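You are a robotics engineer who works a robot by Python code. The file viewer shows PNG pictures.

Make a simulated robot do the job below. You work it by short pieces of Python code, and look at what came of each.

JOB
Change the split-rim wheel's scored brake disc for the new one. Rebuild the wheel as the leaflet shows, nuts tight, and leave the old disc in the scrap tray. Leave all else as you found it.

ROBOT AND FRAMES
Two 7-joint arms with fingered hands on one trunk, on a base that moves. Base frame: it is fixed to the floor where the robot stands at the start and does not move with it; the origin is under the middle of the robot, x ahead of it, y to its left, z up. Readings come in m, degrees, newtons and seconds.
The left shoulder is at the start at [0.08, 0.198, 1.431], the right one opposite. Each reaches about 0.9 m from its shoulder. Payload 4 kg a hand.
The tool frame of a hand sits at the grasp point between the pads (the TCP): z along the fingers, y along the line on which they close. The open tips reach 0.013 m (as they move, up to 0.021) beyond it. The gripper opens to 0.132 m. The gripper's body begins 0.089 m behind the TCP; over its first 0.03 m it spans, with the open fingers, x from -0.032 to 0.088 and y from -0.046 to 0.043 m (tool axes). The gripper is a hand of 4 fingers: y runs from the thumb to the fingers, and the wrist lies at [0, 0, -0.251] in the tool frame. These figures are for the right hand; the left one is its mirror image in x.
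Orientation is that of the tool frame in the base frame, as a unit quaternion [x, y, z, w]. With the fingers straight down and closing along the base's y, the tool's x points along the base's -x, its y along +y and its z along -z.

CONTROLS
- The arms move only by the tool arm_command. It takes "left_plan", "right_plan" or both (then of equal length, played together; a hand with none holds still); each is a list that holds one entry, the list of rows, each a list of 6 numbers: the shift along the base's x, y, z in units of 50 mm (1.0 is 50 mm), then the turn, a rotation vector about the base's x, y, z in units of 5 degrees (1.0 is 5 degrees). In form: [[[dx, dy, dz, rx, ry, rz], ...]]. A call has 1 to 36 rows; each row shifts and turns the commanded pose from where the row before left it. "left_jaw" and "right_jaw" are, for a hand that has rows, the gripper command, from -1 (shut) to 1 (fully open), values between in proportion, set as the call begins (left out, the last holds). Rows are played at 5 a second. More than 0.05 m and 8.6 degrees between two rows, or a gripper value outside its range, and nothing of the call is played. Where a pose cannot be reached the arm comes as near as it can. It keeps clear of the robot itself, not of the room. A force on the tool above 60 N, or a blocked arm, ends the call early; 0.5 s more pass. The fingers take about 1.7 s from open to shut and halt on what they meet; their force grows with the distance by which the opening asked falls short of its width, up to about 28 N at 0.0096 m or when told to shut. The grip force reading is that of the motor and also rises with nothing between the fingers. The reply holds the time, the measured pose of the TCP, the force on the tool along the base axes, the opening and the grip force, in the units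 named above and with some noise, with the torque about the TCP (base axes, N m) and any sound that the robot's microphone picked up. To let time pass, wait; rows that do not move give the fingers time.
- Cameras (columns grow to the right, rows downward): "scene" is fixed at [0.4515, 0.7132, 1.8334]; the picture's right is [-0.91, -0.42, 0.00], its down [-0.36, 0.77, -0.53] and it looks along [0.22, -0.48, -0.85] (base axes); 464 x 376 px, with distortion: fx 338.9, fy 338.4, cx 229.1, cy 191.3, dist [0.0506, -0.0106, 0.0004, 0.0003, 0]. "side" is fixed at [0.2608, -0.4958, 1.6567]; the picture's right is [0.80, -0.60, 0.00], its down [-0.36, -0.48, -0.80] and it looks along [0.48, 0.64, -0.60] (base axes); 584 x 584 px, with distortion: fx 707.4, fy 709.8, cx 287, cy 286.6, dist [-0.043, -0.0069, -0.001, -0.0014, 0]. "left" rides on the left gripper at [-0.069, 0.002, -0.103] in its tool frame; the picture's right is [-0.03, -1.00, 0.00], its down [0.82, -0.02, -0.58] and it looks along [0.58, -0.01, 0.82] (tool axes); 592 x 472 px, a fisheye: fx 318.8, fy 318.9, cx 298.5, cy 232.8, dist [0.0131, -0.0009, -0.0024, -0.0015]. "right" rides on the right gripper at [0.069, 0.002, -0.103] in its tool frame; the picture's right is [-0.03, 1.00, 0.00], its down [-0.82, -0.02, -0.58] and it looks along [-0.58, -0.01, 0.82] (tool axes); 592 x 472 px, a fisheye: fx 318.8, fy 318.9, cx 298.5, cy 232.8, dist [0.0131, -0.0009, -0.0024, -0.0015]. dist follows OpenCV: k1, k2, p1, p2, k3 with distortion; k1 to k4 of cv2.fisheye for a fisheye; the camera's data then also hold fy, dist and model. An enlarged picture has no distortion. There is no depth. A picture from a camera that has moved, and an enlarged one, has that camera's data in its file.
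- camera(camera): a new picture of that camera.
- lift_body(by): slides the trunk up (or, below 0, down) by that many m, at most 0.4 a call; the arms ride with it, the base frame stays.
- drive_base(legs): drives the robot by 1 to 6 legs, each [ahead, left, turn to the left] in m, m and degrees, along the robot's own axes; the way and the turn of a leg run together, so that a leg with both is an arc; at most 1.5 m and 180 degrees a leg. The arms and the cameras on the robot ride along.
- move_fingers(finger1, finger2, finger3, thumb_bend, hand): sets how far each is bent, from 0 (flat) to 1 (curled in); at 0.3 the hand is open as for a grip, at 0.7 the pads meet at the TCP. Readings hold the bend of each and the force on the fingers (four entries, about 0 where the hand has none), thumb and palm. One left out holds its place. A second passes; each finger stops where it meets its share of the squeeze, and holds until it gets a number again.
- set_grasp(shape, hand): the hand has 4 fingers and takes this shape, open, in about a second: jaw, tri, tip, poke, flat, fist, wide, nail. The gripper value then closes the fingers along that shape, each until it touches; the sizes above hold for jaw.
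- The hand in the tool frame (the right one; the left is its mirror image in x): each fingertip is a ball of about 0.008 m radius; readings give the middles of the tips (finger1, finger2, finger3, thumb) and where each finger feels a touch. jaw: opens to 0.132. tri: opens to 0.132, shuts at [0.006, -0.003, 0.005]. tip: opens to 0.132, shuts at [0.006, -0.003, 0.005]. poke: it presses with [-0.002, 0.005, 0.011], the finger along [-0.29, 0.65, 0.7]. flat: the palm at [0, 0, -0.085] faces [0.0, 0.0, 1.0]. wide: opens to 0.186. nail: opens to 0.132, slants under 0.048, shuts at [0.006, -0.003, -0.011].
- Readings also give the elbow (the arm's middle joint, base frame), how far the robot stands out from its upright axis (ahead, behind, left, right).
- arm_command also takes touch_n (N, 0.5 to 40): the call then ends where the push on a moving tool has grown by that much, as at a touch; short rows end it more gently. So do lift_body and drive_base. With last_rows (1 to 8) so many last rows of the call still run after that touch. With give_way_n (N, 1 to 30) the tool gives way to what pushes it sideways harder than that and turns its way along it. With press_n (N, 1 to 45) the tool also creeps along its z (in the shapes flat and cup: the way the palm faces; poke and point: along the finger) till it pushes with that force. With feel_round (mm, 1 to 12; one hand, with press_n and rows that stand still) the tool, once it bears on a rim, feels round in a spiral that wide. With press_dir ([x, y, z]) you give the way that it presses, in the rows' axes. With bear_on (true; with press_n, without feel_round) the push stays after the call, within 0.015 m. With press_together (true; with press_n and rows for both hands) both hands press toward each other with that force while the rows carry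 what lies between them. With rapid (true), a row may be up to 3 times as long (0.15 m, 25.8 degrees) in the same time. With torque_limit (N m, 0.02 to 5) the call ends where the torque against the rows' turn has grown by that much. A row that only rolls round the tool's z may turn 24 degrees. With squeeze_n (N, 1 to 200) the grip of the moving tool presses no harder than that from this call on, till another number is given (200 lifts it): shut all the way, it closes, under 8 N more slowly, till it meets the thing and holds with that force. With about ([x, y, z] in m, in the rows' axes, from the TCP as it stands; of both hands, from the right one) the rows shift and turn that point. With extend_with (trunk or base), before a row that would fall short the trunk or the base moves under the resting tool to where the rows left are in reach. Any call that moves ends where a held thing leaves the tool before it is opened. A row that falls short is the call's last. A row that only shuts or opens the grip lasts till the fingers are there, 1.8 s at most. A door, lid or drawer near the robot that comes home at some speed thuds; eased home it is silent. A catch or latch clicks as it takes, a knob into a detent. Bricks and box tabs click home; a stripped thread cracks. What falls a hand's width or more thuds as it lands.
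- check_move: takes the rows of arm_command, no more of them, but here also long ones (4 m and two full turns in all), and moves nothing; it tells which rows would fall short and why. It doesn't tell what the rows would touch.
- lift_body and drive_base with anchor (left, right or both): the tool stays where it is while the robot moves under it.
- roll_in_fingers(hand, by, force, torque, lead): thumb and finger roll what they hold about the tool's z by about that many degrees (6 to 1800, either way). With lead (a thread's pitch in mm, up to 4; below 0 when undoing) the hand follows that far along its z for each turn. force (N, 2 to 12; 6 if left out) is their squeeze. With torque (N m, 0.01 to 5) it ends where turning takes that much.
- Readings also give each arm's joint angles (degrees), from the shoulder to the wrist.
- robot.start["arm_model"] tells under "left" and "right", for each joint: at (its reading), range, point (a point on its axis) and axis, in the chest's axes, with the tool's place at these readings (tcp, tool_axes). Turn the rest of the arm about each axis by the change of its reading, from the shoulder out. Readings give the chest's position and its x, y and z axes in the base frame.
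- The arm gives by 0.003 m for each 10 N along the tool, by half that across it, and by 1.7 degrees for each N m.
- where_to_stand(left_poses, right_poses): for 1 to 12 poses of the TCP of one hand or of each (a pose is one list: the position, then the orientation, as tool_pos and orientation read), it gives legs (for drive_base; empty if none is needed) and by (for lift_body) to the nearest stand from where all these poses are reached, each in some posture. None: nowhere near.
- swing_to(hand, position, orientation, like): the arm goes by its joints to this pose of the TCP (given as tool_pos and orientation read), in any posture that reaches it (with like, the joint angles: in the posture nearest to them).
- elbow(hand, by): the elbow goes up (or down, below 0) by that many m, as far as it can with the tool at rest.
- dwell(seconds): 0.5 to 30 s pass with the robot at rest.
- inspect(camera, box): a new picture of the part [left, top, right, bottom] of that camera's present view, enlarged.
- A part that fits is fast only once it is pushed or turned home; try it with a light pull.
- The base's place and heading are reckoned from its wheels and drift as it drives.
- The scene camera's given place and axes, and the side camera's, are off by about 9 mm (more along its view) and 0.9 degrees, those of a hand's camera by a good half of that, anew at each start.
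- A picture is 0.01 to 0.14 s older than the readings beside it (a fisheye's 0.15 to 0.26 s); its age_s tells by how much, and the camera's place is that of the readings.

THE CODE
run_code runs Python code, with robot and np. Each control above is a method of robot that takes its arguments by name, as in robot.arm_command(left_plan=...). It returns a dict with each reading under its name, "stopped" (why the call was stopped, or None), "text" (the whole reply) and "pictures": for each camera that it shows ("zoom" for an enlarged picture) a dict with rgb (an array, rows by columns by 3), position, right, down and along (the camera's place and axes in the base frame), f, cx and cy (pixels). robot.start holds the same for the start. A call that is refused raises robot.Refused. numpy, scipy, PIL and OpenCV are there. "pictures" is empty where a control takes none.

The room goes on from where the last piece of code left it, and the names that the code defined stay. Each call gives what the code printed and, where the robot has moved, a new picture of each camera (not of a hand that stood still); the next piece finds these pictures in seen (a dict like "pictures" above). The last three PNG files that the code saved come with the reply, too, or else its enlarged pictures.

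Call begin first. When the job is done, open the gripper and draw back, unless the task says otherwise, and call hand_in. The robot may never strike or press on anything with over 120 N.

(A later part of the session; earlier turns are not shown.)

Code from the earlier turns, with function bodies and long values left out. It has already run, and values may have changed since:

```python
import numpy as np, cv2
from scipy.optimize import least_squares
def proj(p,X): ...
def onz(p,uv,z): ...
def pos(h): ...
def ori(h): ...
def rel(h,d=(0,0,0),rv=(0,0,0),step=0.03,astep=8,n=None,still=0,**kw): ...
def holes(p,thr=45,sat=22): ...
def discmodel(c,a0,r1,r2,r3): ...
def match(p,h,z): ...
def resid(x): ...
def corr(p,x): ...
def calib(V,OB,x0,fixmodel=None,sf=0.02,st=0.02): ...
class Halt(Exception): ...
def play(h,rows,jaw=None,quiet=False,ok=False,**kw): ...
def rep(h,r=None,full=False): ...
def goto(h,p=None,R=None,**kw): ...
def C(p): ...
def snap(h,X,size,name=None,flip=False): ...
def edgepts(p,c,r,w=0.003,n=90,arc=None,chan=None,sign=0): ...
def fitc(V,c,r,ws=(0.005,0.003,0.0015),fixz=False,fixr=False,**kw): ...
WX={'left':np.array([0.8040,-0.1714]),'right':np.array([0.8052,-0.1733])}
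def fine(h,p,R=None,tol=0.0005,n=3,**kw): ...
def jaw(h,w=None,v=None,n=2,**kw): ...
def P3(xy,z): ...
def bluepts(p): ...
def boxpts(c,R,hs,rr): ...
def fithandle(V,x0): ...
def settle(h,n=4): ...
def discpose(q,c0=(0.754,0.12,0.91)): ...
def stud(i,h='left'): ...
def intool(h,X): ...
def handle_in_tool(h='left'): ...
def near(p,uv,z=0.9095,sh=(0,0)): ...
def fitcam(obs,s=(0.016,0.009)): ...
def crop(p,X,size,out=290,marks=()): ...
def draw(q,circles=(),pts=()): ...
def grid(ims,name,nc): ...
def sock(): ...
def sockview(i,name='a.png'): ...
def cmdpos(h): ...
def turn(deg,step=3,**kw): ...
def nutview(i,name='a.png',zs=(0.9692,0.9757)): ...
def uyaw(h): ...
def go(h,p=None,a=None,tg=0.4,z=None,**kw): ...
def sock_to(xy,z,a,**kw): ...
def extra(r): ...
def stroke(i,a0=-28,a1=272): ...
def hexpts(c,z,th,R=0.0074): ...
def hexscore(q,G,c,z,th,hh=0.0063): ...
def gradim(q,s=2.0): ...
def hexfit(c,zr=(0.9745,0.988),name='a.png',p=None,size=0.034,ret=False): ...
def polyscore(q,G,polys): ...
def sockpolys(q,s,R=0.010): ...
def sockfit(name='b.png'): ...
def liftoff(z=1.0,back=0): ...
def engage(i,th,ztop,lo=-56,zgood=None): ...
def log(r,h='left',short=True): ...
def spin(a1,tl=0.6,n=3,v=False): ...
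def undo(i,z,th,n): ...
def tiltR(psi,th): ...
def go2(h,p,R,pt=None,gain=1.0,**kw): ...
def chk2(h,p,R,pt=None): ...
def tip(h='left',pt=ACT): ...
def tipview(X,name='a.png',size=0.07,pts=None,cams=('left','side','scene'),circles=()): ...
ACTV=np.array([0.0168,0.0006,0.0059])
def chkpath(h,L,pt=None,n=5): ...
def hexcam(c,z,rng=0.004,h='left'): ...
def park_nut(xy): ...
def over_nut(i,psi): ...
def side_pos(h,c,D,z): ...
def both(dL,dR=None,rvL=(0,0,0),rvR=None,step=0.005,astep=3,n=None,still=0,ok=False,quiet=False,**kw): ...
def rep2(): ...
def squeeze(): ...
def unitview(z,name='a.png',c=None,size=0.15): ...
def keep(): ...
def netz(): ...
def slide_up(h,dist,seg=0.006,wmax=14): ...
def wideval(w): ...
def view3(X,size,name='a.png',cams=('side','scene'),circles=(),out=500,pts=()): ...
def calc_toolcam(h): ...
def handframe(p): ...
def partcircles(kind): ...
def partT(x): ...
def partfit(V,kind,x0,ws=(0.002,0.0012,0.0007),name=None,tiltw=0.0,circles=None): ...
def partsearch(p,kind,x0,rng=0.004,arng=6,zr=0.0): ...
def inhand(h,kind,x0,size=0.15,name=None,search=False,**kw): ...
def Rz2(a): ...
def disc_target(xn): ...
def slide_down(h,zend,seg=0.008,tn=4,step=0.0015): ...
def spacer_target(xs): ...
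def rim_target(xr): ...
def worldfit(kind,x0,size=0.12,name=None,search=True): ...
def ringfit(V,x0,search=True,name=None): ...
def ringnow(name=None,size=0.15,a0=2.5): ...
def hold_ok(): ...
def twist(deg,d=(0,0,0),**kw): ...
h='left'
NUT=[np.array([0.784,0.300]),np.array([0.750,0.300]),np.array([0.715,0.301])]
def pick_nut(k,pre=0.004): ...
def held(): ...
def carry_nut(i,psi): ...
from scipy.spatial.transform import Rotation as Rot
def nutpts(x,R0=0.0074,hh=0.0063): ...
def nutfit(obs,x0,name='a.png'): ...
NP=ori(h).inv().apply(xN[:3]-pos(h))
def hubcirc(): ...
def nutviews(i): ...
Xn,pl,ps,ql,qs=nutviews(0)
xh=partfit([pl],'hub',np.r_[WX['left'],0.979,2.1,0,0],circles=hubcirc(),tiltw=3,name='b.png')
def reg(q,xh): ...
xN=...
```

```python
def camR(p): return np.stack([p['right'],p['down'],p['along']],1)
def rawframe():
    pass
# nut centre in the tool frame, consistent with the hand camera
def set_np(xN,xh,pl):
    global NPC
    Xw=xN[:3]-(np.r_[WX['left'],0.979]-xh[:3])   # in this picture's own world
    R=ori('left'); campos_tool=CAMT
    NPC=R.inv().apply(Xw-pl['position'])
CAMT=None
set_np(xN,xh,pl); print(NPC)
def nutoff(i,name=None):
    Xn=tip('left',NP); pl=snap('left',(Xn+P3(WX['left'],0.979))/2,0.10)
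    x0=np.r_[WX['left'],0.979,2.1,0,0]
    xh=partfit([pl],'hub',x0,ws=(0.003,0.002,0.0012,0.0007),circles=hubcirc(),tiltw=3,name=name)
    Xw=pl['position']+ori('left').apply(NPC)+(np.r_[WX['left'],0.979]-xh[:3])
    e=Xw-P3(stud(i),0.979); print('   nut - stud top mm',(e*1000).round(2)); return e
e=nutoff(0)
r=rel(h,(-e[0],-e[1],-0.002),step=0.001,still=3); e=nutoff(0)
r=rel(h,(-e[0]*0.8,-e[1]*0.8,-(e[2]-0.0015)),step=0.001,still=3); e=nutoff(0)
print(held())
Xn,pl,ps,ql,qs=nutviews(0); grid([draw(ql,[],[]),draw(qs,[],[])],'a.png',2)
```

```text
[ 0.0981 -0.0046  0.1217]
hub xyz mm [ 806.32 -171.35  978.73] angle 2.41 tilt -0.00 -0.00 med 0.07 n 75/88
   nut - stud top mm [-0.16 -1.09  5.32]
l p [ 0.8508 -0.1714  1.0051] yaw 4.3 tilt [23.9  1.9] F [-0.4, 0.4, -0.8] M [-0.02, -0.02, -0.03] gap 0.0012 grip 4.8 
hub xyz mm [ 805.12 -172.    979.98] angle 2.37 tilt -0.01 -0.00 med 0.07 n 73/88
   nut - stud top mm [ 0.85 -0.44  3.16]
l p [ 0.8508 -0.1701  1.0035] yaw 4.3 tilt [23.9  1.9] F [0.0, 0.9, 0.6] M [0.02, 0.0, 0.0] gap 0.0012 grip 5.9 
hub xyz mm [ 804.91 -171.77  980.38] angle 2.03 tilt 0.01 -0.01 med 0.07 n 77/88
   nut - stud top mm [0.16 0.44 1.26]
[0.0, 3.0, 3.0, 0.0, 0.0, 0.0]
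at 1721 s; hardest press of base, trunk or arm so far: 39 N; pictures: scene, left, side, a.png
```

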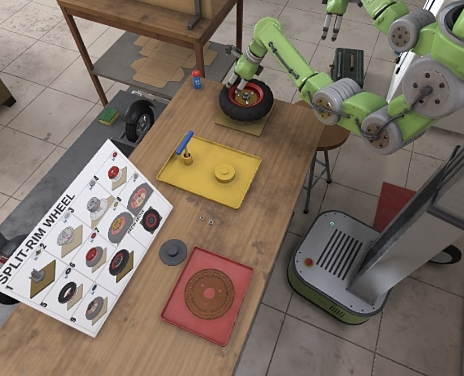

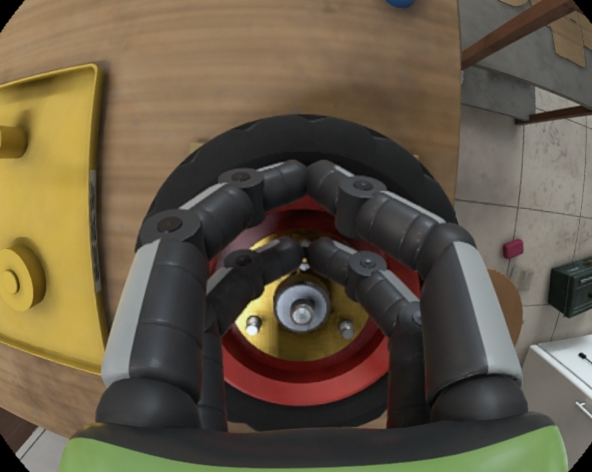

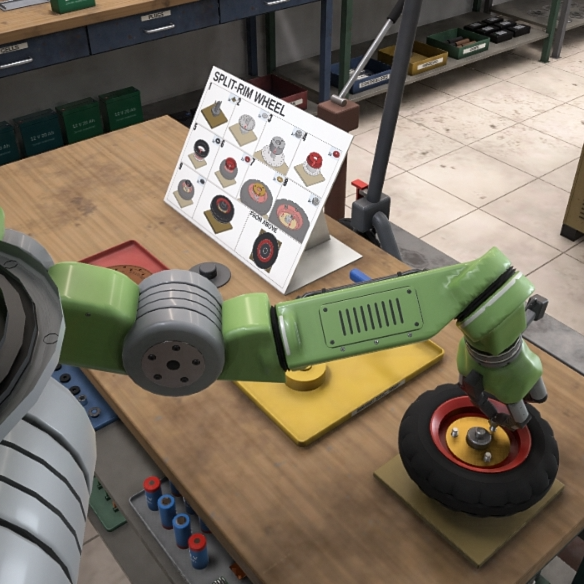

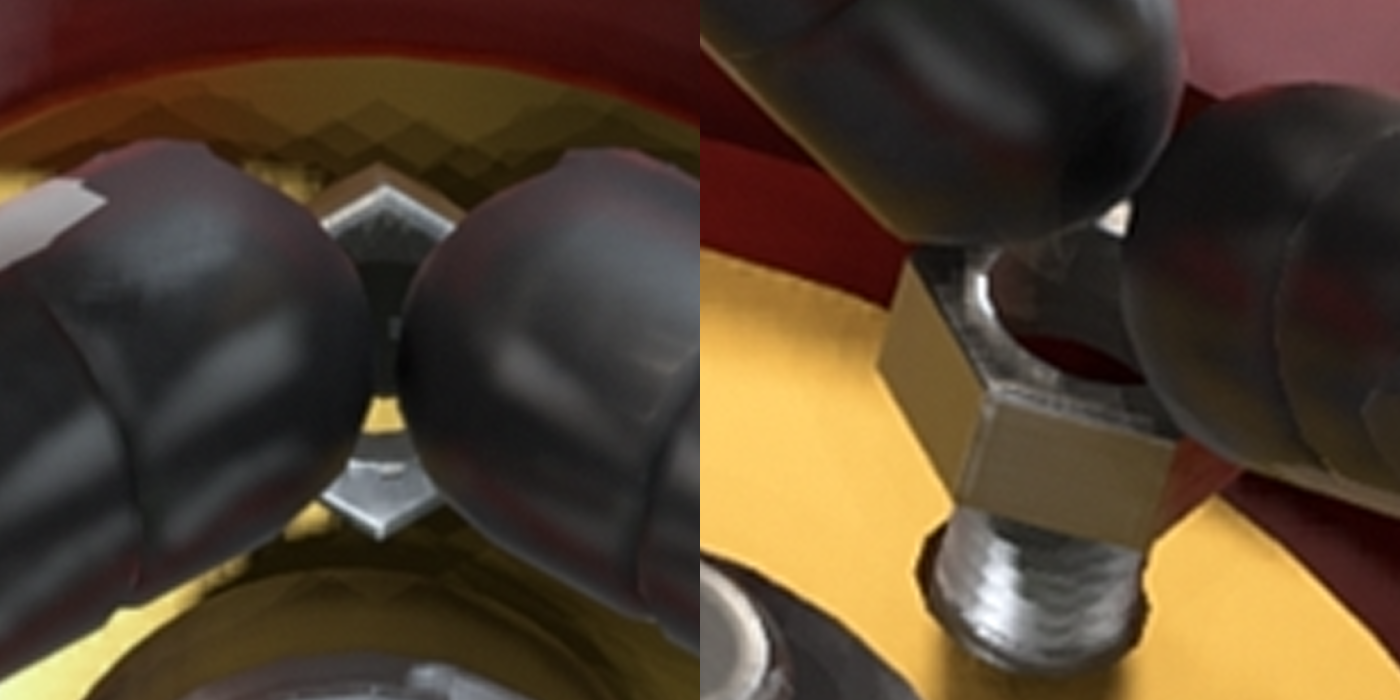

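```python
r=rel(h,(-0.0001,-0.0003,-0.003),step=0.0006,still=2); e=nutoff(0); print(held())
Xn,pl,ps,ql,qs=nutviews(0); im1=[crop(pl,Xn,0.03,500)['rgb'],crop(ps,Xn,0.03,500)['rgb']]
r=rel(h,(-e[0]*0.5,-e[1]*0.5,-0.0045-e[2]),step=0.0006,still=2,touch_n=1.5); e=nutoff(0); rep(h,r,True)
Xn,pl,ps,ql,qs=nutviews(0); grid(im1+[crop(pl,Xn,0.03,500)['rgb'],crop(ps,Xn,0.03,500)['rgb']],'a.png',2)
```

```text
l p [ 0.8506 -0.1694  1.0002] yaw 4.3 tilt [23.9  1.9] F [-0.4, -0.3, -0.4] M [0.02, -0.01, 0.0] gap 0.0008 grip 4.9 
hub xyz mm [ 804.69 -171.01  980.74] angle 2.33 tilt -0.00 -0.01 med 0.10 n 72/88
   nut - stud top mm [-0.32 -0.53 -1.99]
[0.1, 3.0, 3.1, 0.0, 0.1, 0.0]
l p [ 0.8503 -0.1699  0.9981] yaw 4.1 tilt [23.9  1.8] F [-0.3, -1.2, -0.7] M [-0.04, 0.01, 0.02] gap 0.0007 grip 5.2 STOP
hub xyz mm [ 805.22 -171.22  979.76] angle 2.22 tilt 0.01 0.00 med 0.07 n 73/88
   nut - stud top mm [-0.05  0.44 -3.7 ]
l p [ 0.8503 -0.1699  0.9981] yaw 4.1 tilt [23.9  1.8] F [-0.3, -1.2, -0.7] M [-0.04, 0.01, 0.02] gap 0.0007 grip 5.2 STOP
  ff [0.1, 2.5, 4.1, 0.0, 0.1, 0.1] bend [0.71, 0.71, 0.7, 0.71] tips [[-0.0182, 0.006, 0.0038], [0.0181, 0.0067, 0.0042], [0.0183, -0.0089, 0.0052], [-0.0197, -0.006, 0.004]] q [-22.7, 14.9, 44.6, 42.1, 135.7, 97.6, -83.5]
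at 1725 s; hardest press of base, trunk or arm so far: 39 N; pictures: scene, left, side, a.png
```

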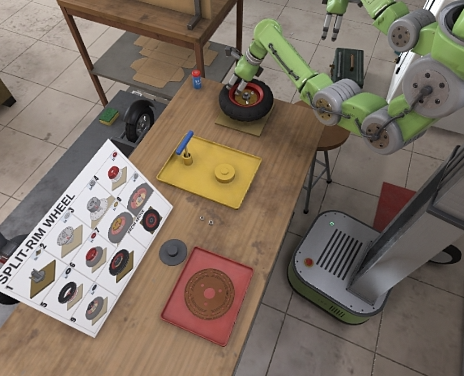

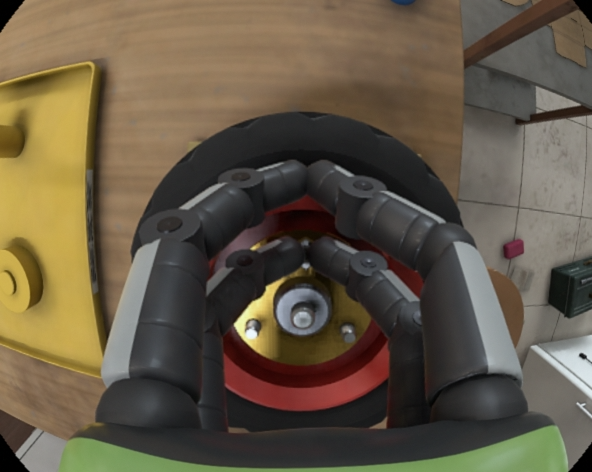

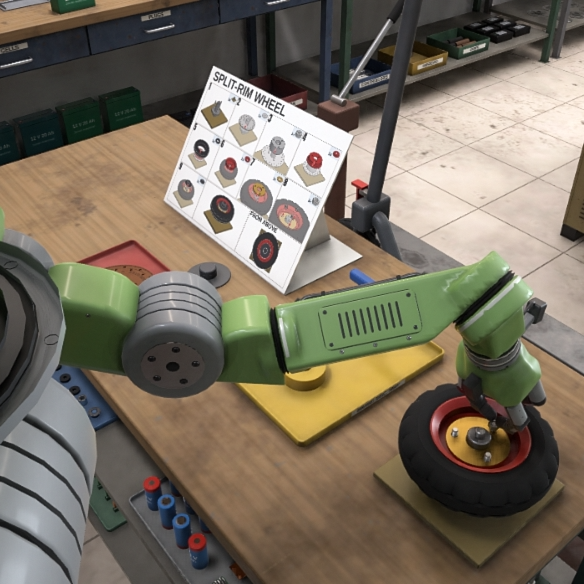

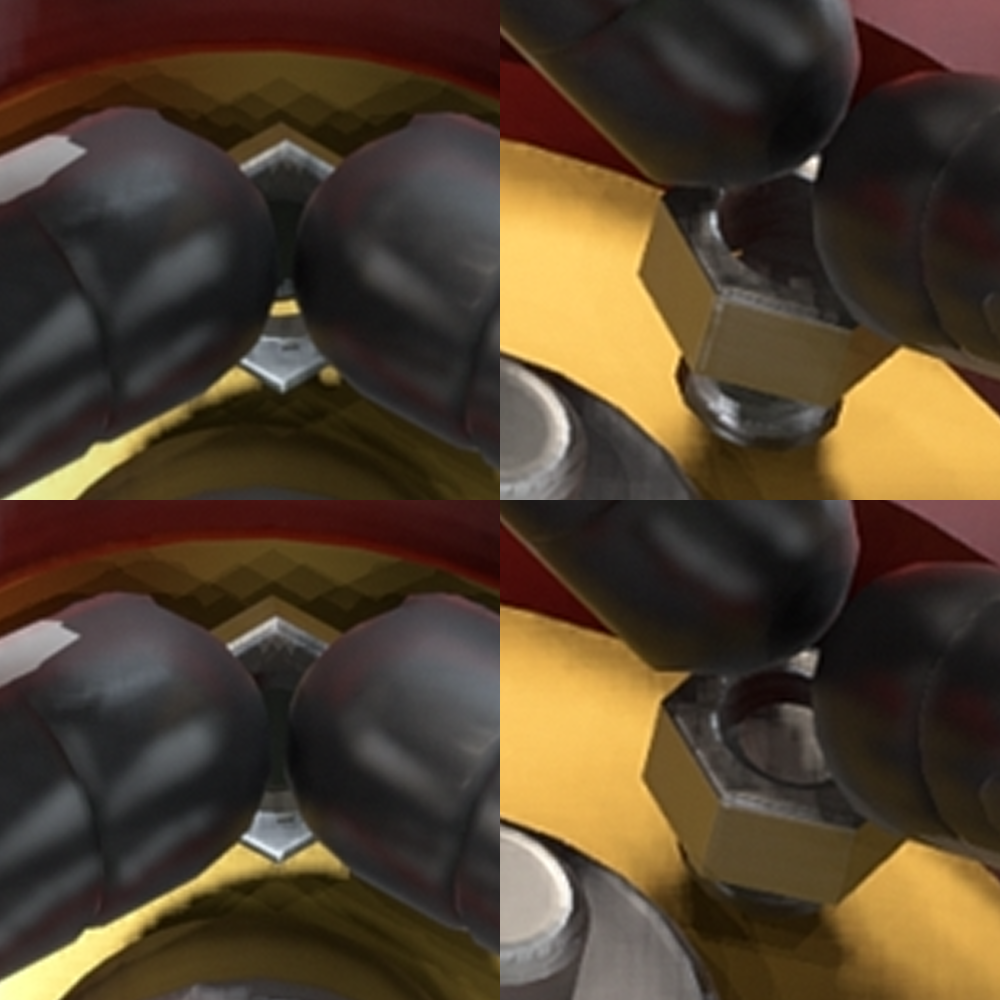

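```python
r=jaw(h,0.016,n=6); rep(h,r,True)
r=rel(h,(0,0,0.012),step=0.002,still=1)
r=rel(h,(0,0,0.035),step=0.01)
r=go2(h,P3((0.79,-0.05),1.04),tiltR(15,35),ACTV,step=0.02,astep=6,quiet=True)
r=go2(h,P3((0.78,0.15),1.03),tiltR(45,35),ACTV,step=0.02,astep=6,quiet=True,still=1)
hexfit(stud(0),name='a.png')
```

```text
l p [ 0.8503 -0.1699  0.9985] yaw 4.3 tilt [23.9  1.9] F [-0.5, 0.0, 0.5] M [-0.04, 0.0, 0.01] gap 0.0162 grip 0.1 
l p [ 0.8503 -0.1699  0.9985] yaw 4.3 tilt [23.9  1.9] F [-0.5, 0.0, 0.5] M [-0.04, 0.0, 0.01] gap 0.0162 grip 0.1 
  ff [0.0, 0.0, 0.0, 0.0, 0.0, 0.1] bend [0.65, 0.65, 0.65, 0.65] tips [[-0.0177, 0.0165, 0.005], [0.0183, 0.0167, 0.005], [0.0177, -0.0163, 0.0046], [-0.0193, -0.0165, 0.005]] q [-22.7, 14.9, 44.6, 42.0, 135.6, 97.7, -83.5]
l p [ 0.8497 -0.1683  1.0099] yaw 4.1 tilt [23.9  1.8] F [0.5, -0.2, 0.7] M [0.04, -0.02, -0.02] gap 0.0162 grip 0.2 
l p [ 0.8516 -0.1684  1.045 ] yaw 4.1 tilt [23.9  1.8] F [0.4, 0.2, 0.4] M [-0.02, 0.02, 0.02] gap 0.0162 grip 0.1 
nut top z 0.9804 corner angle 6 score 13.8 lat 0.0
at 1734 s; hardest press of base, trunk or arm so far: 39 N; pictures: scene, left, side, a.png
```

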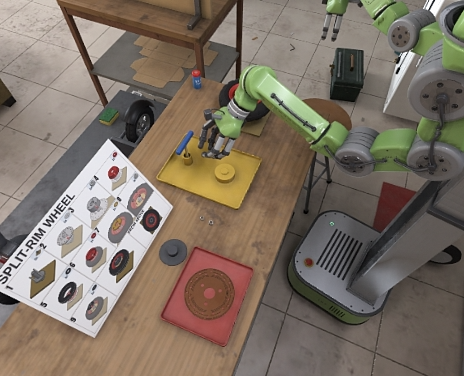

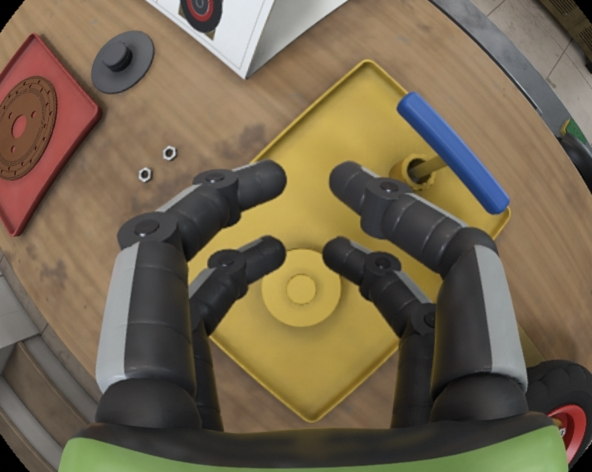

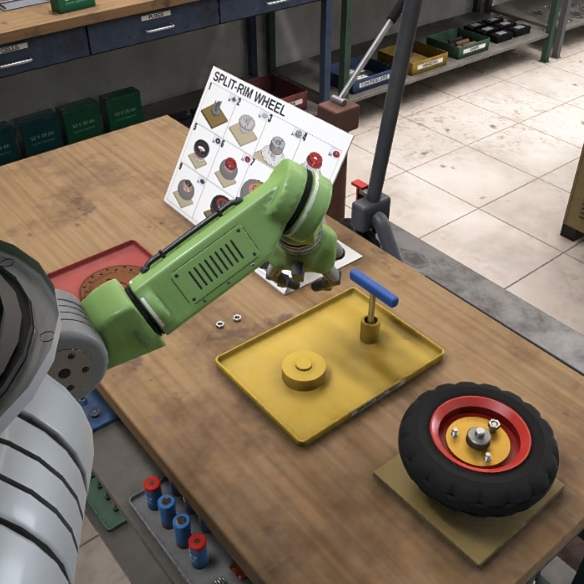

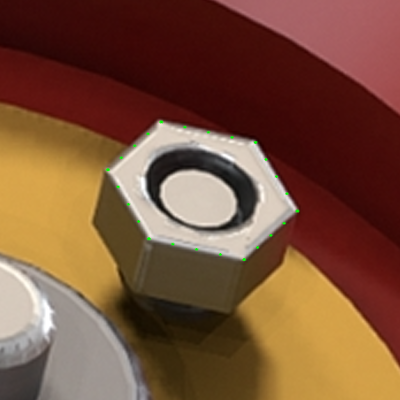

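```python
r=go2(h,P3(NUT[1],0.98),tiltR(54,35),ACTV,step=0.02,astep=6,quiet=True)
pick_nut(1)
rep(h,None,True)
r=jaw(h,v=-1,n=6,squeeze_n=5); rep(h,r,True)
r=rel(h,(0,0,0.008),step=0.001,still=1); r=rel(h,(0,0,0.014),step=0.002,still=2); rep(h,r,True); print(r.get('left_touch'))
tipview(tip(h,ACTV)-np.array([0,0,0.006]),'c.png',size=0.05,pts=[tip(h,ACTV)])
```

```text
hex at [0.7483 0.2983] angle 54 score 14.9  nut - tips mm [ 1.7 -0.3] tip z 0.9047
hex at [0.7481 0.2987] angle 54 score 14.0  nut - tips mm [ 0.1 -0.7] tip z 0.8992
l p [0.7543 0.3054 0.9071] yaw 54.2 tilt [19.2 26.8] F [-0.5, -0.5, 0.4] M [0.01, 0.02, 0.01] gap 0.0215 grip 0.0 STOP
[0.7477 0.2974 0.8926]
l p [0.7563 0.3058 0.905 ] yaw 54.3 tilt [19.3 27. ] F [-0.5, 0.4, 5.8] M [-0.05, 0.09, -0.02] gap 0.0217 grip 0.1 
[0.7498 0.2978 0.8905]
hex at [0.7478 0.2987] angle 54 score 13.5  nut - tips mm [-2.   0.9] tip z 0.8905
l p [0.7563 0.3058 0.905 ] yaw 54.3 tilt [19.3 27. ] F [-0.5, 0.4, 5.8] M [-0.05, 0.09, -0.02] gap 0.0217 grip 0.1 
  ff [0.0, 3.0, 3.5, 0.1, 0.1, 0.0] bend [0.64, 0.64, 0.64, 0.63] tips [[-0.0183, 0.0197, 0.0053], [0.0178, 0.0193, 0.0059], [0.0183, -0.0185, 0.0051], [-0.0194, -0.0179, 0.005]] q [23.7, -16.5, 44.1, 66.1, 133.5, 79.4, -68.0]
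l p [0.757  0.3053 0.907 ] yaw 54.3 tilt [19.4 26.9] F [0.4, -0.3, 8.7] M [-0.1, 0.04, 0.01] gap 0.0 grip 5.1 
l p [0.757  0.3053 0.907 ] yaw 54.3 tilt [19.4 26.9] F [0.4, -0.3, 8.7] M [-0.1, 0.04, 0.01] gap 0.0 grip 5.1 
  ff [0.0, 6.5, 7.9, 0.0, 0.1, 0.0] bend [0.7, 0.71, 0.69, 0.7] tips [[-0.0187, 0.0071, 0.0049], [0.0179, 0.007, 0.0042], [0.018, -0.0098, 0.0046], [-0.0191, -0.0057, 0.0044]] q [23.7, -16.5, 44.2, 66.2, 133.5, 79.5, -68.0]
l p [0.7558 0.3066 0.9102] yaw 54.2 tilt [19.3 26.8] F [0.3, -0.1, -0.8] M [0.01, 0.03, -0.01] gap 0.0 grip 5.2 
l p [0.7557 0.3066 0.9244] yaw 54.2 tilt [19.3 26.8] F [0.4, -0.2, 0.2] M [-0.02, -0.02, -0.01] gap 0.0 grip 4.8 
l p [0.7557 0.3066 0.9244] yaw 54.2 tilt [19.3 26.8] F [0.4, -0.2, 0.2] M [-0.02, -0.02, -0.01] gap 0.0 grip 4.8 
  ff [0.1, 3.6, 3.8, 0.0, 0.0, 0.1] bend [0.7, 0.7, 0.7, 0.7] tips [[-0.0187, 0.0071, 0.0049], [0.0181, 0.0075, 0.0053], [0.0173, -0.0095, 0.004], [-0.0191, -0.0057, 0.0044]] q [23.8, -17.9, 46.7, 67.9, 132.7, 82.9, -70.6]
[None, [0.0208, 0.0062, 0.0132], [0.0195, -0.0077, 0.0132], None]
at 1752 s; hardest press of base, trunk or arm so far: 39 N; pictures: scene, left, side, b.png, a.png, c.png
```

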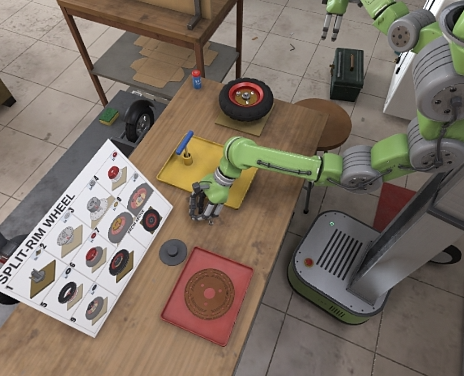

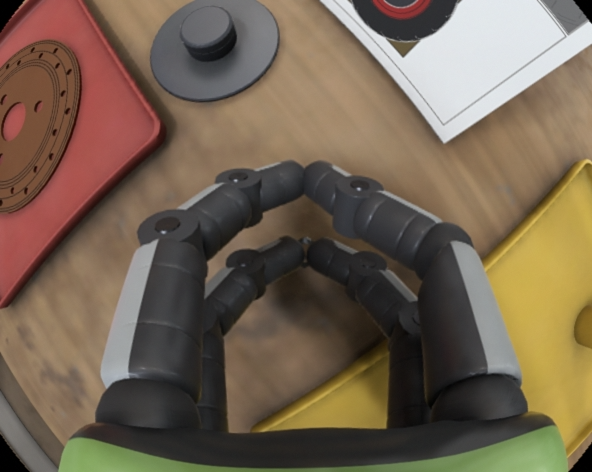

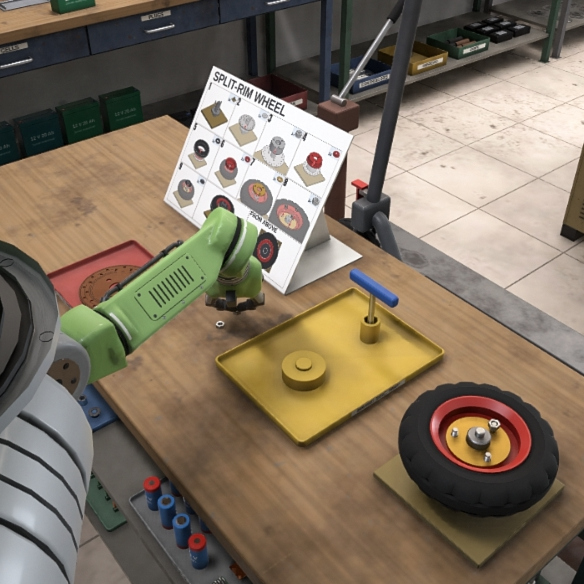

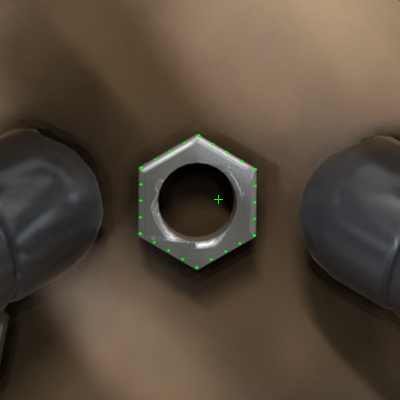

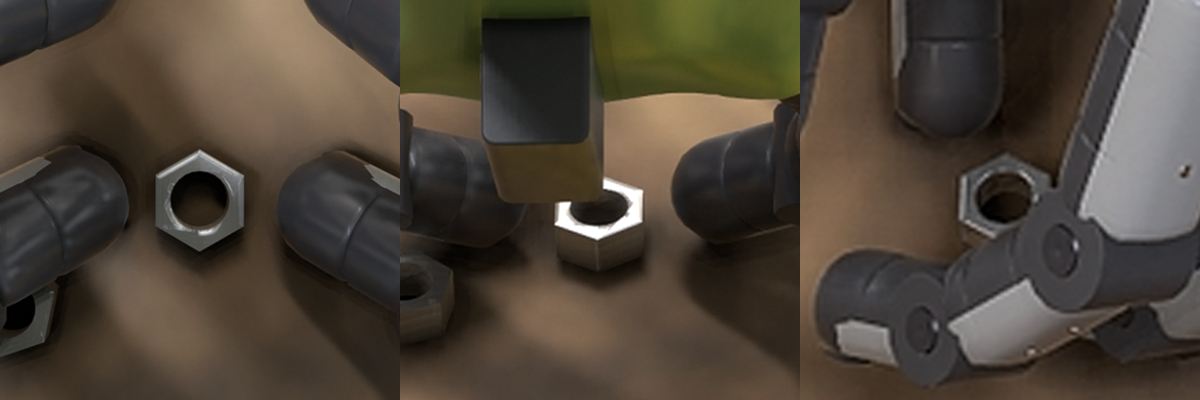

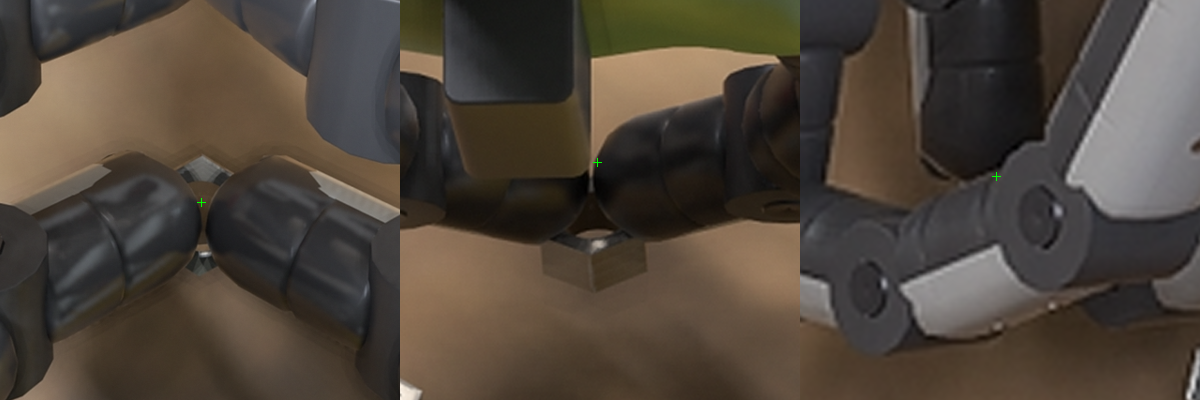

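```python
carry_nut(1,-15)
r=go2(h,P3(stud(1),0.990),tiltR(-15,28),NP,step=0.002,astep=2,still=3); print(held(), r['left_joint angles'])
Xn,pl,ps,ql,qs=nutviews(1)
xh=partfit([pl],'hub',np.r_[WX['left'],0.979,2.1,0,0],ws=(0.003,0.002,0.0012,0.0007),circles=hubcirc(),tiltw=3,name='b.png')
grid([draw(ql,[],[]),draw(qs,[],[P3(stud(1),0.979)])],'a.png',2)
```

```text
l p [ 0.7992 -0.1505  1.0138] yaw -15.1 tilt [31.9 -8.8] F [0.9, 0.5, -0.4] M [0.01, 0.0, 0.0] gap 0.0 grip 4.9 
[0.1, 3.4, 3.5, 0.0, 0.0, 0.1]
l p [ 0.8036 -0.1528  1.0144] yaw -15.2 tilt [26. -7.] F [0.3, -0.3, 0.3] M [0.0, -0.02, 0.0] gap 0.0 grip 5.0 
[0.1, 3.5, 3.6, 0.0, 0.0, 0.0] [-20.7, -5.4, 55.3, 59.2, 142.5, 98.5, -105.4]
hub xyz mm [ 805.25 -173.07  979.55] angle 1.62 tilt 0.00 -0.01 med 0.08 n 59/88
at 1771 s; hardest press of base, trunk or arm so far: 39 N; pictures: scene, left, side, b.png, a.png
```

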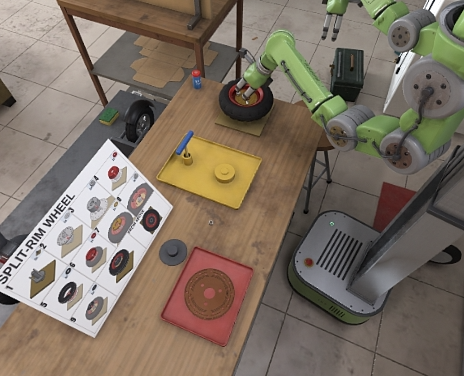

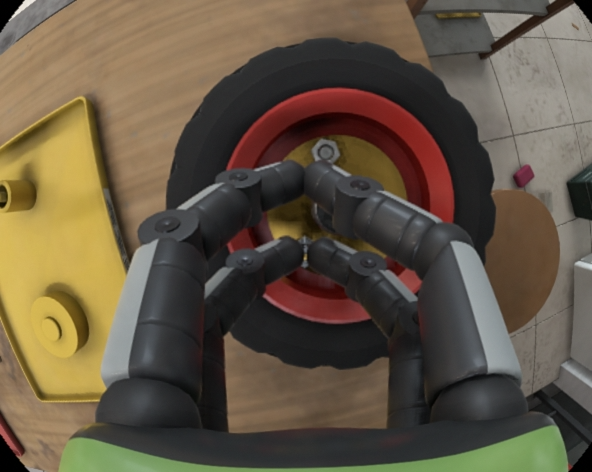

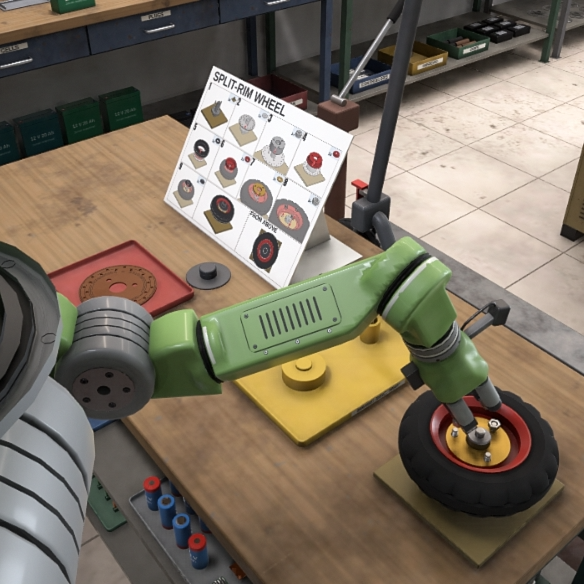

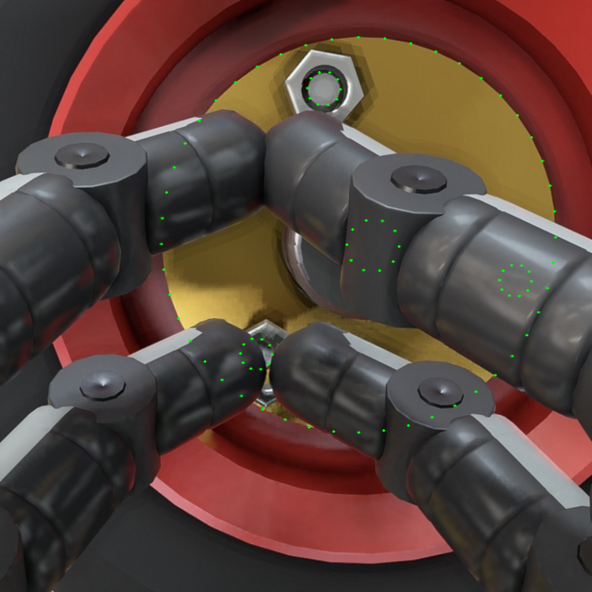

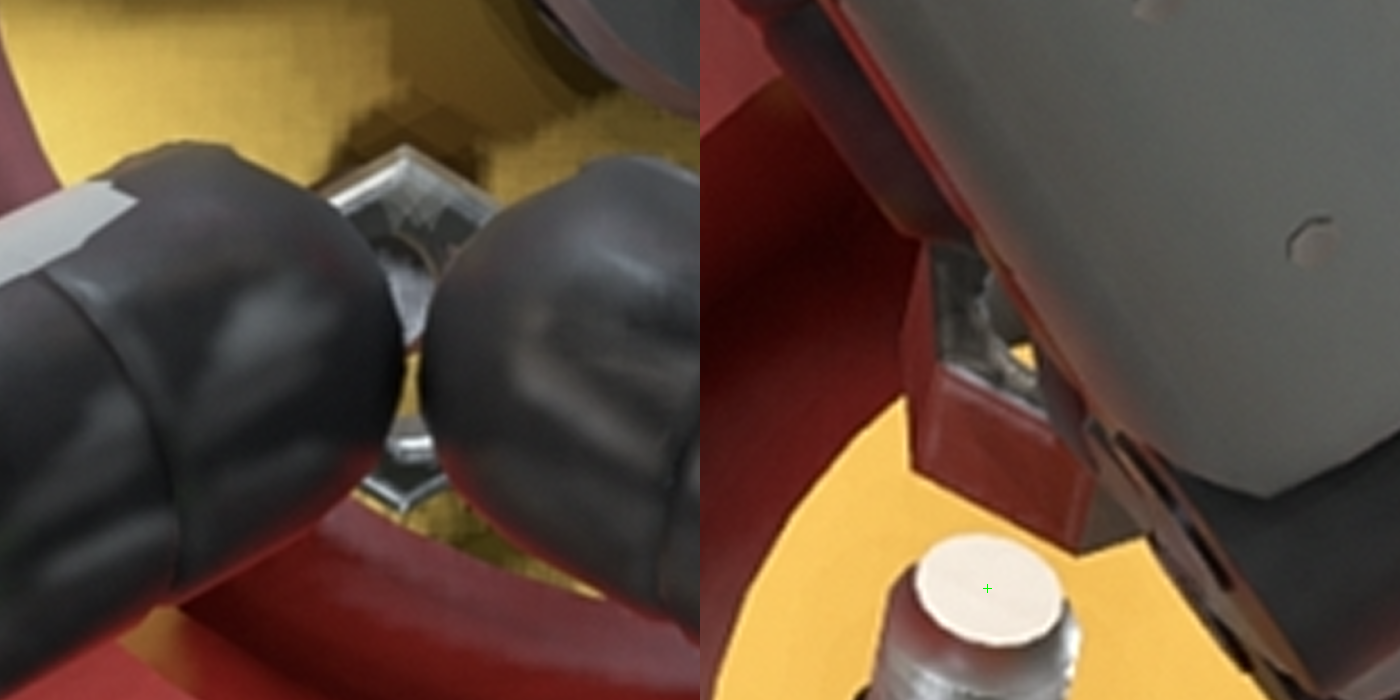

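```python
xN=nutfit([(reg(ql,xh),[('T',0,(407,165)),('B',0,(405,145)),('T',3,(402,512))]),(qs,[('T',2,(227,245)),('T',3,(240,368)),('B',2,(200,345)),('B',3,(213,470)),('B',4,(381,553))])],np.r_[Xn,-15,0,0])
print('offset mm',(xN[:2]-stud(1))*1000, 'stud top by side',onz(qs,[(289,588)],0.979),stud(1))
```

```text
nut bottom centre [ 0.7894 -0.1484  0.9901] ang -14.1 tilt -1.7 2.5 rms 0.15 mm
offset mm [ 0.6088 -1.7337] stud top by side [ 0.7888 -0.1467  0.979 ] [ 0.7888 -0.1467]
at 1771 s; hardest press of base, trunk or arm so far: 39 N; pictures: a.png
```

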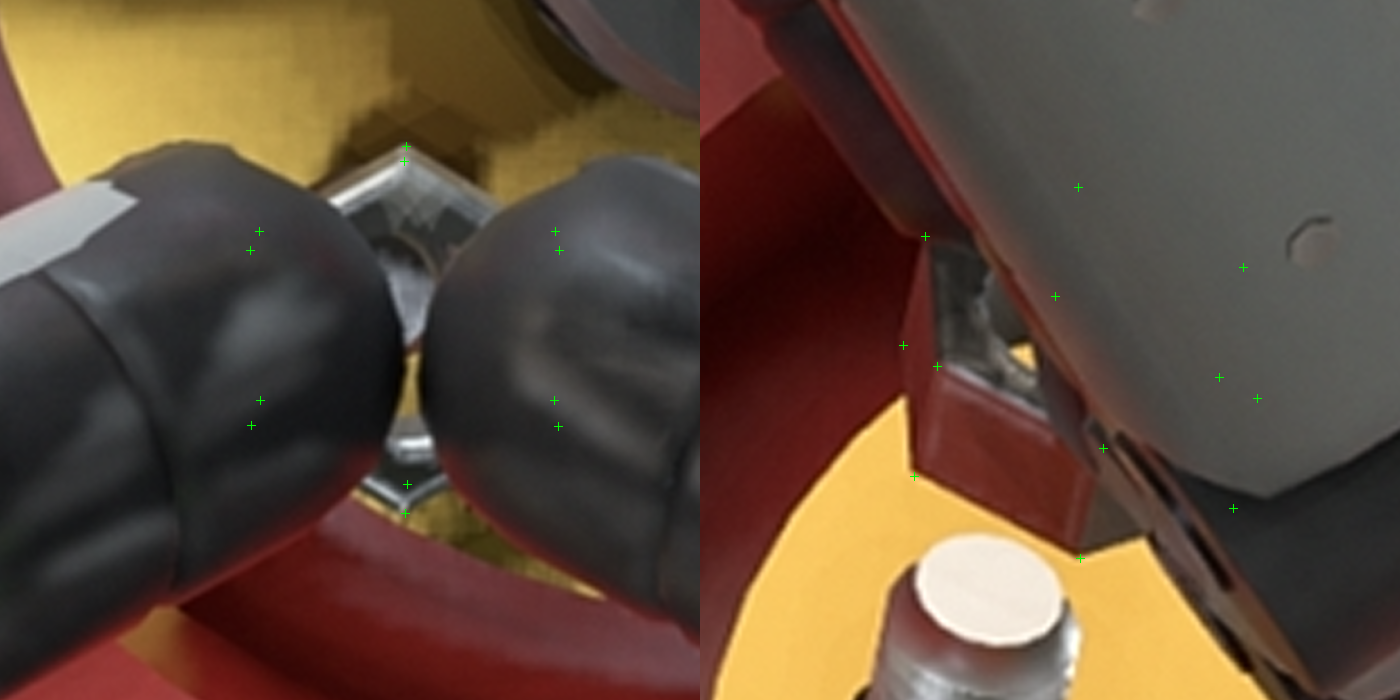

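```python
set_np(xN,xh,pl); NP=ori(h).inv().apply(xN[:3]-pos(h)); print(NP,NPC)
Rn=Rot.from_rotvec([1.2,-2.3,0],degrees=True)*ori(h)
r=go2(h,P3(stud(1),0.9855),Rn,NP,step=0.0015,astep=1,still=3); e=nutoff(1)
r=rel(h,(-e[0],-e[1],-(e[2]-0.0035)),step=0.001,still=3); e=nutoff(1)
r=rel(h,(-e[0]*0.8,-e[1]*0.8,-(e[2]-0.0015)),step=0.001,still=3); e=nutoff(1,'b.png')
print(held())
Xn,pl,ps,ql,qs=nutviews(1); grid([draw(ql,[],[]),draw(qs,[],[P3(stud(1),0.979)])],'a.png',2)
```

```text
[0.0245 0.0004 0.0145] [ 0.0976 -0.0048  0.1227]
l p [ 0.8024 -0.1521  1.0102] yaw -15.2 tilt [27.8 -5.9] F [1.1, -0.7, -0.9] M [-0.01, -0.02, 0.0] gap 0.0 grip 5.0 
hub xyz mm [ 804.15 -171.96  978.84] angle -1.13 tilt -0.00 0.00 med 0.06 n 56/88
   nut - stud top mm [ 1.09 -0.56  6.9 ]
l p [ 0.8017 -0.1511  1.0073] yaw -15.2 tilt [27.8 -5.9] F [0.1, -0.1, -0.4] M [-0.03, 0.0, -0.01] gap 0.0 grip 5.1 
hub xyz mm [ 804.35 -172.01  978.67] angle 4.19 tilt 0.01 0.00 med 0.09 n 64/88
   nut - stud top mm [-0.41  0.59  3.76]
l p [ 0.8007 -0.1527  1.0041] yaw -15.2 tilt [27.8 -5.9] F [0.7, 0.2, 0.8] M [-0.03, -0.03, -0.04] gap 0.0 grip 5.2 
hub xyz mm [ 803.86 -170.64  979.77] angle 3.43 tilt 0.00 0.01 med 0.05 n 54/88
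   nut - stud top mm [0.29 0.14 0.76]
[0.0, 3.5, 3.4, 0.0, 0.0, 0.0]
at 1775 s; hardest press of base, trunk or arm so far: 39 N; pictures: scene, left, side, b.png, a.png
```

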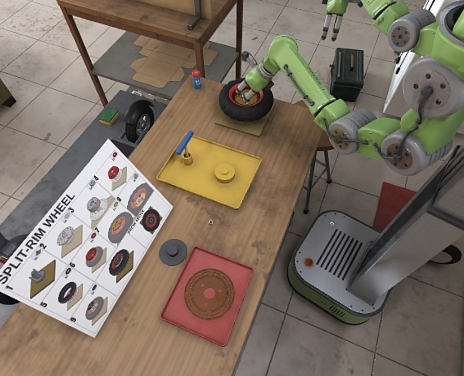

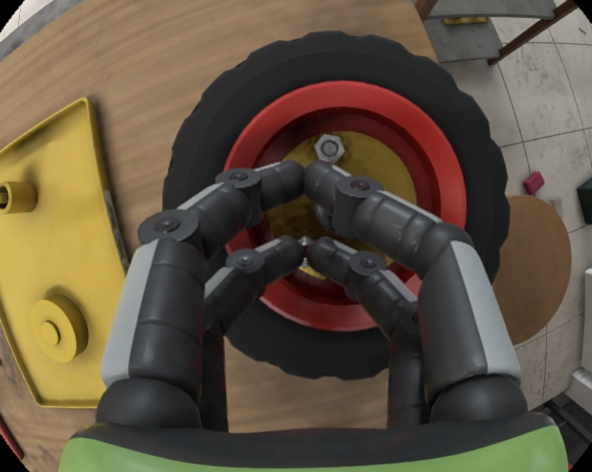

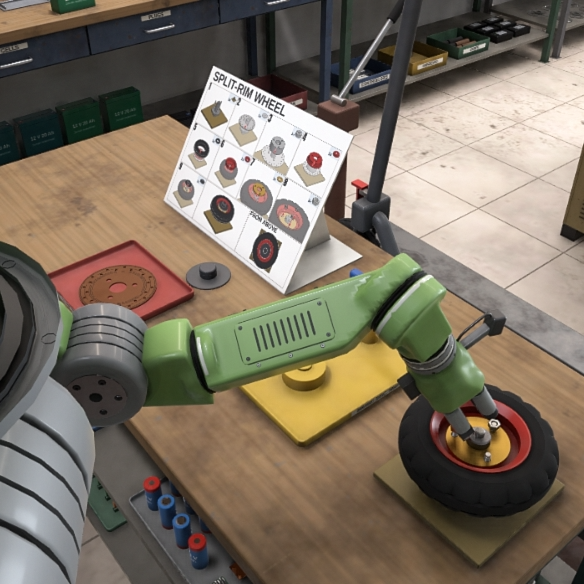

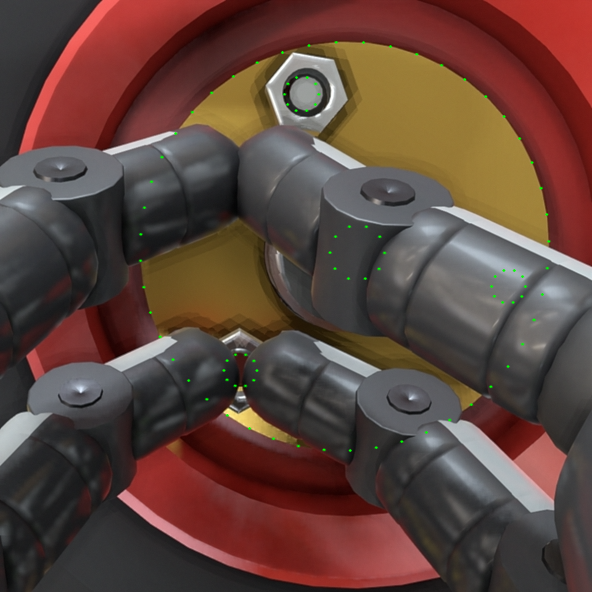

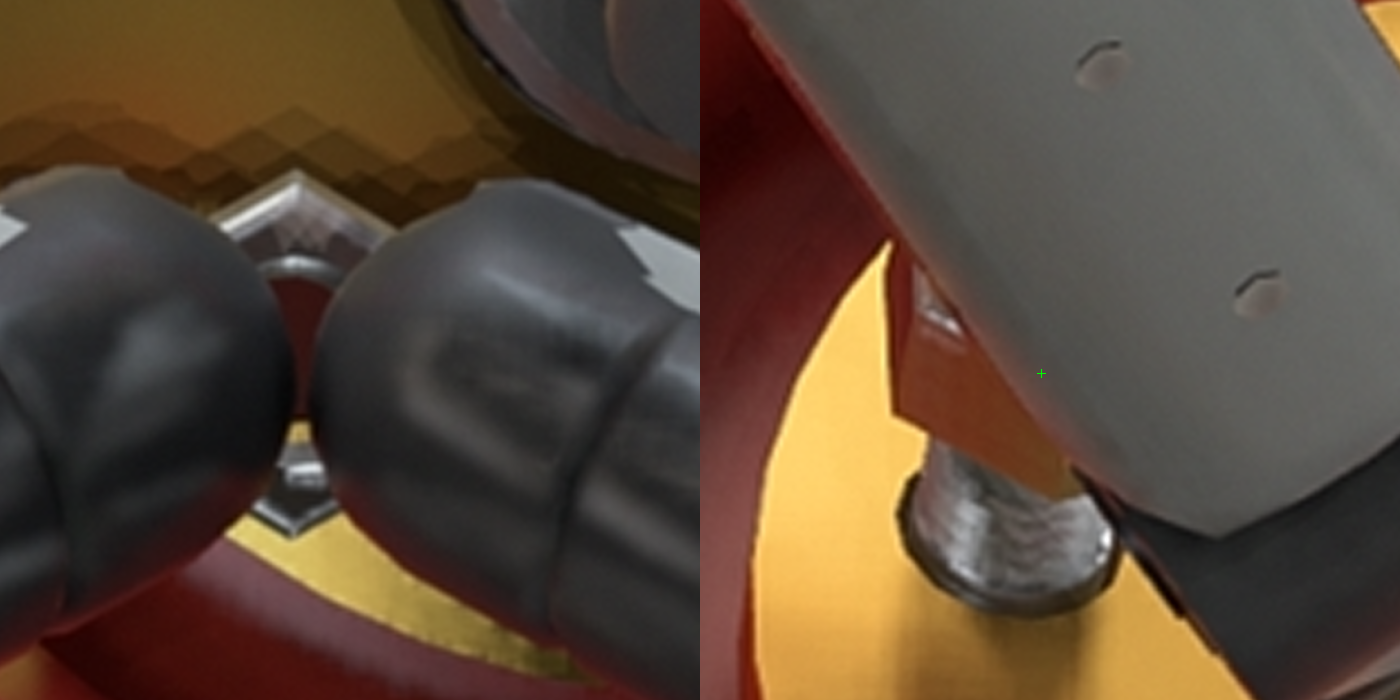

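```python
r=rel(h,(-0.0002,-0.0001,-0.0028),step=0.0006,still=2); e=nutoff(1); print(held())
Xn,pl,ps,ql,qs=nutviews(1); im1=[crop(pl,Xn,0.03,500)['rgb'],crop(ps,Xn,0.03,500)['rgb']]
r=rel(h,(-e[0]*0.5,-e[1]*0.5,-0.0042-e[2]),step=0.0006,still=2,touch_n=1.5); e=nutoff(1); rep(h,r,True)
Xn,pl,ps,ql,qs=nutviews(1); grid(im1+[crop(pl,Xn,0.03,500)['rgb'],crop(ps,Xn,0.03,500)['rgb']],'a.png',2)
```

```text
l p [ 0.8017 -0.1516  1.0018] yaw -15.2 tilt [27.8 -5.9] F [-0.3, -0.3, 0.1] M [0.02, 0.02, -0.04] gap 0.0 grip 5.3 
hub xyz mm [ 804.59 -172.91  979.95] angle 1.69 tilt -0.00 -0.01 med 0.04 n 64/88
   nut - stud top mm [ 0.25 -0.   -1.72]
[0.0, 3.5, 3.5, 0.0, 0.0, 0.0]
l p [ 0.8009 -0.1528  1.0007] yaw -15.2 tilt [27.8 -5.9] F [0.1, 0.7, 0.3] M [0.0, 0.03, -0.02] gap 0.0 grip 4.9 
hub xyz mm [ 805.77 -172.61  979.97] angle 1.67 tilt -0.01 -0.00 med 0.05 n 65/88
   nut - stud top mm [-0.23 -0.3  -3.93]
l p [ 0.8009 -0.1528  1.0007] yaw -15.2 tilt [27.8 -5.9] F [0.1, 0.7, 0.3] M [0.0, 0.03, -0.02] gap 0.0 grip 4.9 
  ff [0.0, 3.6, 3.5, 0.0, 0.0, 0.0] bend [0.7, 0.7, 0.7, 0.7] tips [[-0.0187, 0.0071, 0.0049], [0.0181, 0.0075, 0.0053], [0.0173, -0.0095, 0.004], [-0.0191, -0.0057, 0.0044]] q [-21.8, -6.8, 53.5, 60.3, 141.8, 94.3, -102.8]
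at 1778 s; hardest press of base, trunk or arm so far: 39 N; pictures: scene, left, side, a.png
```

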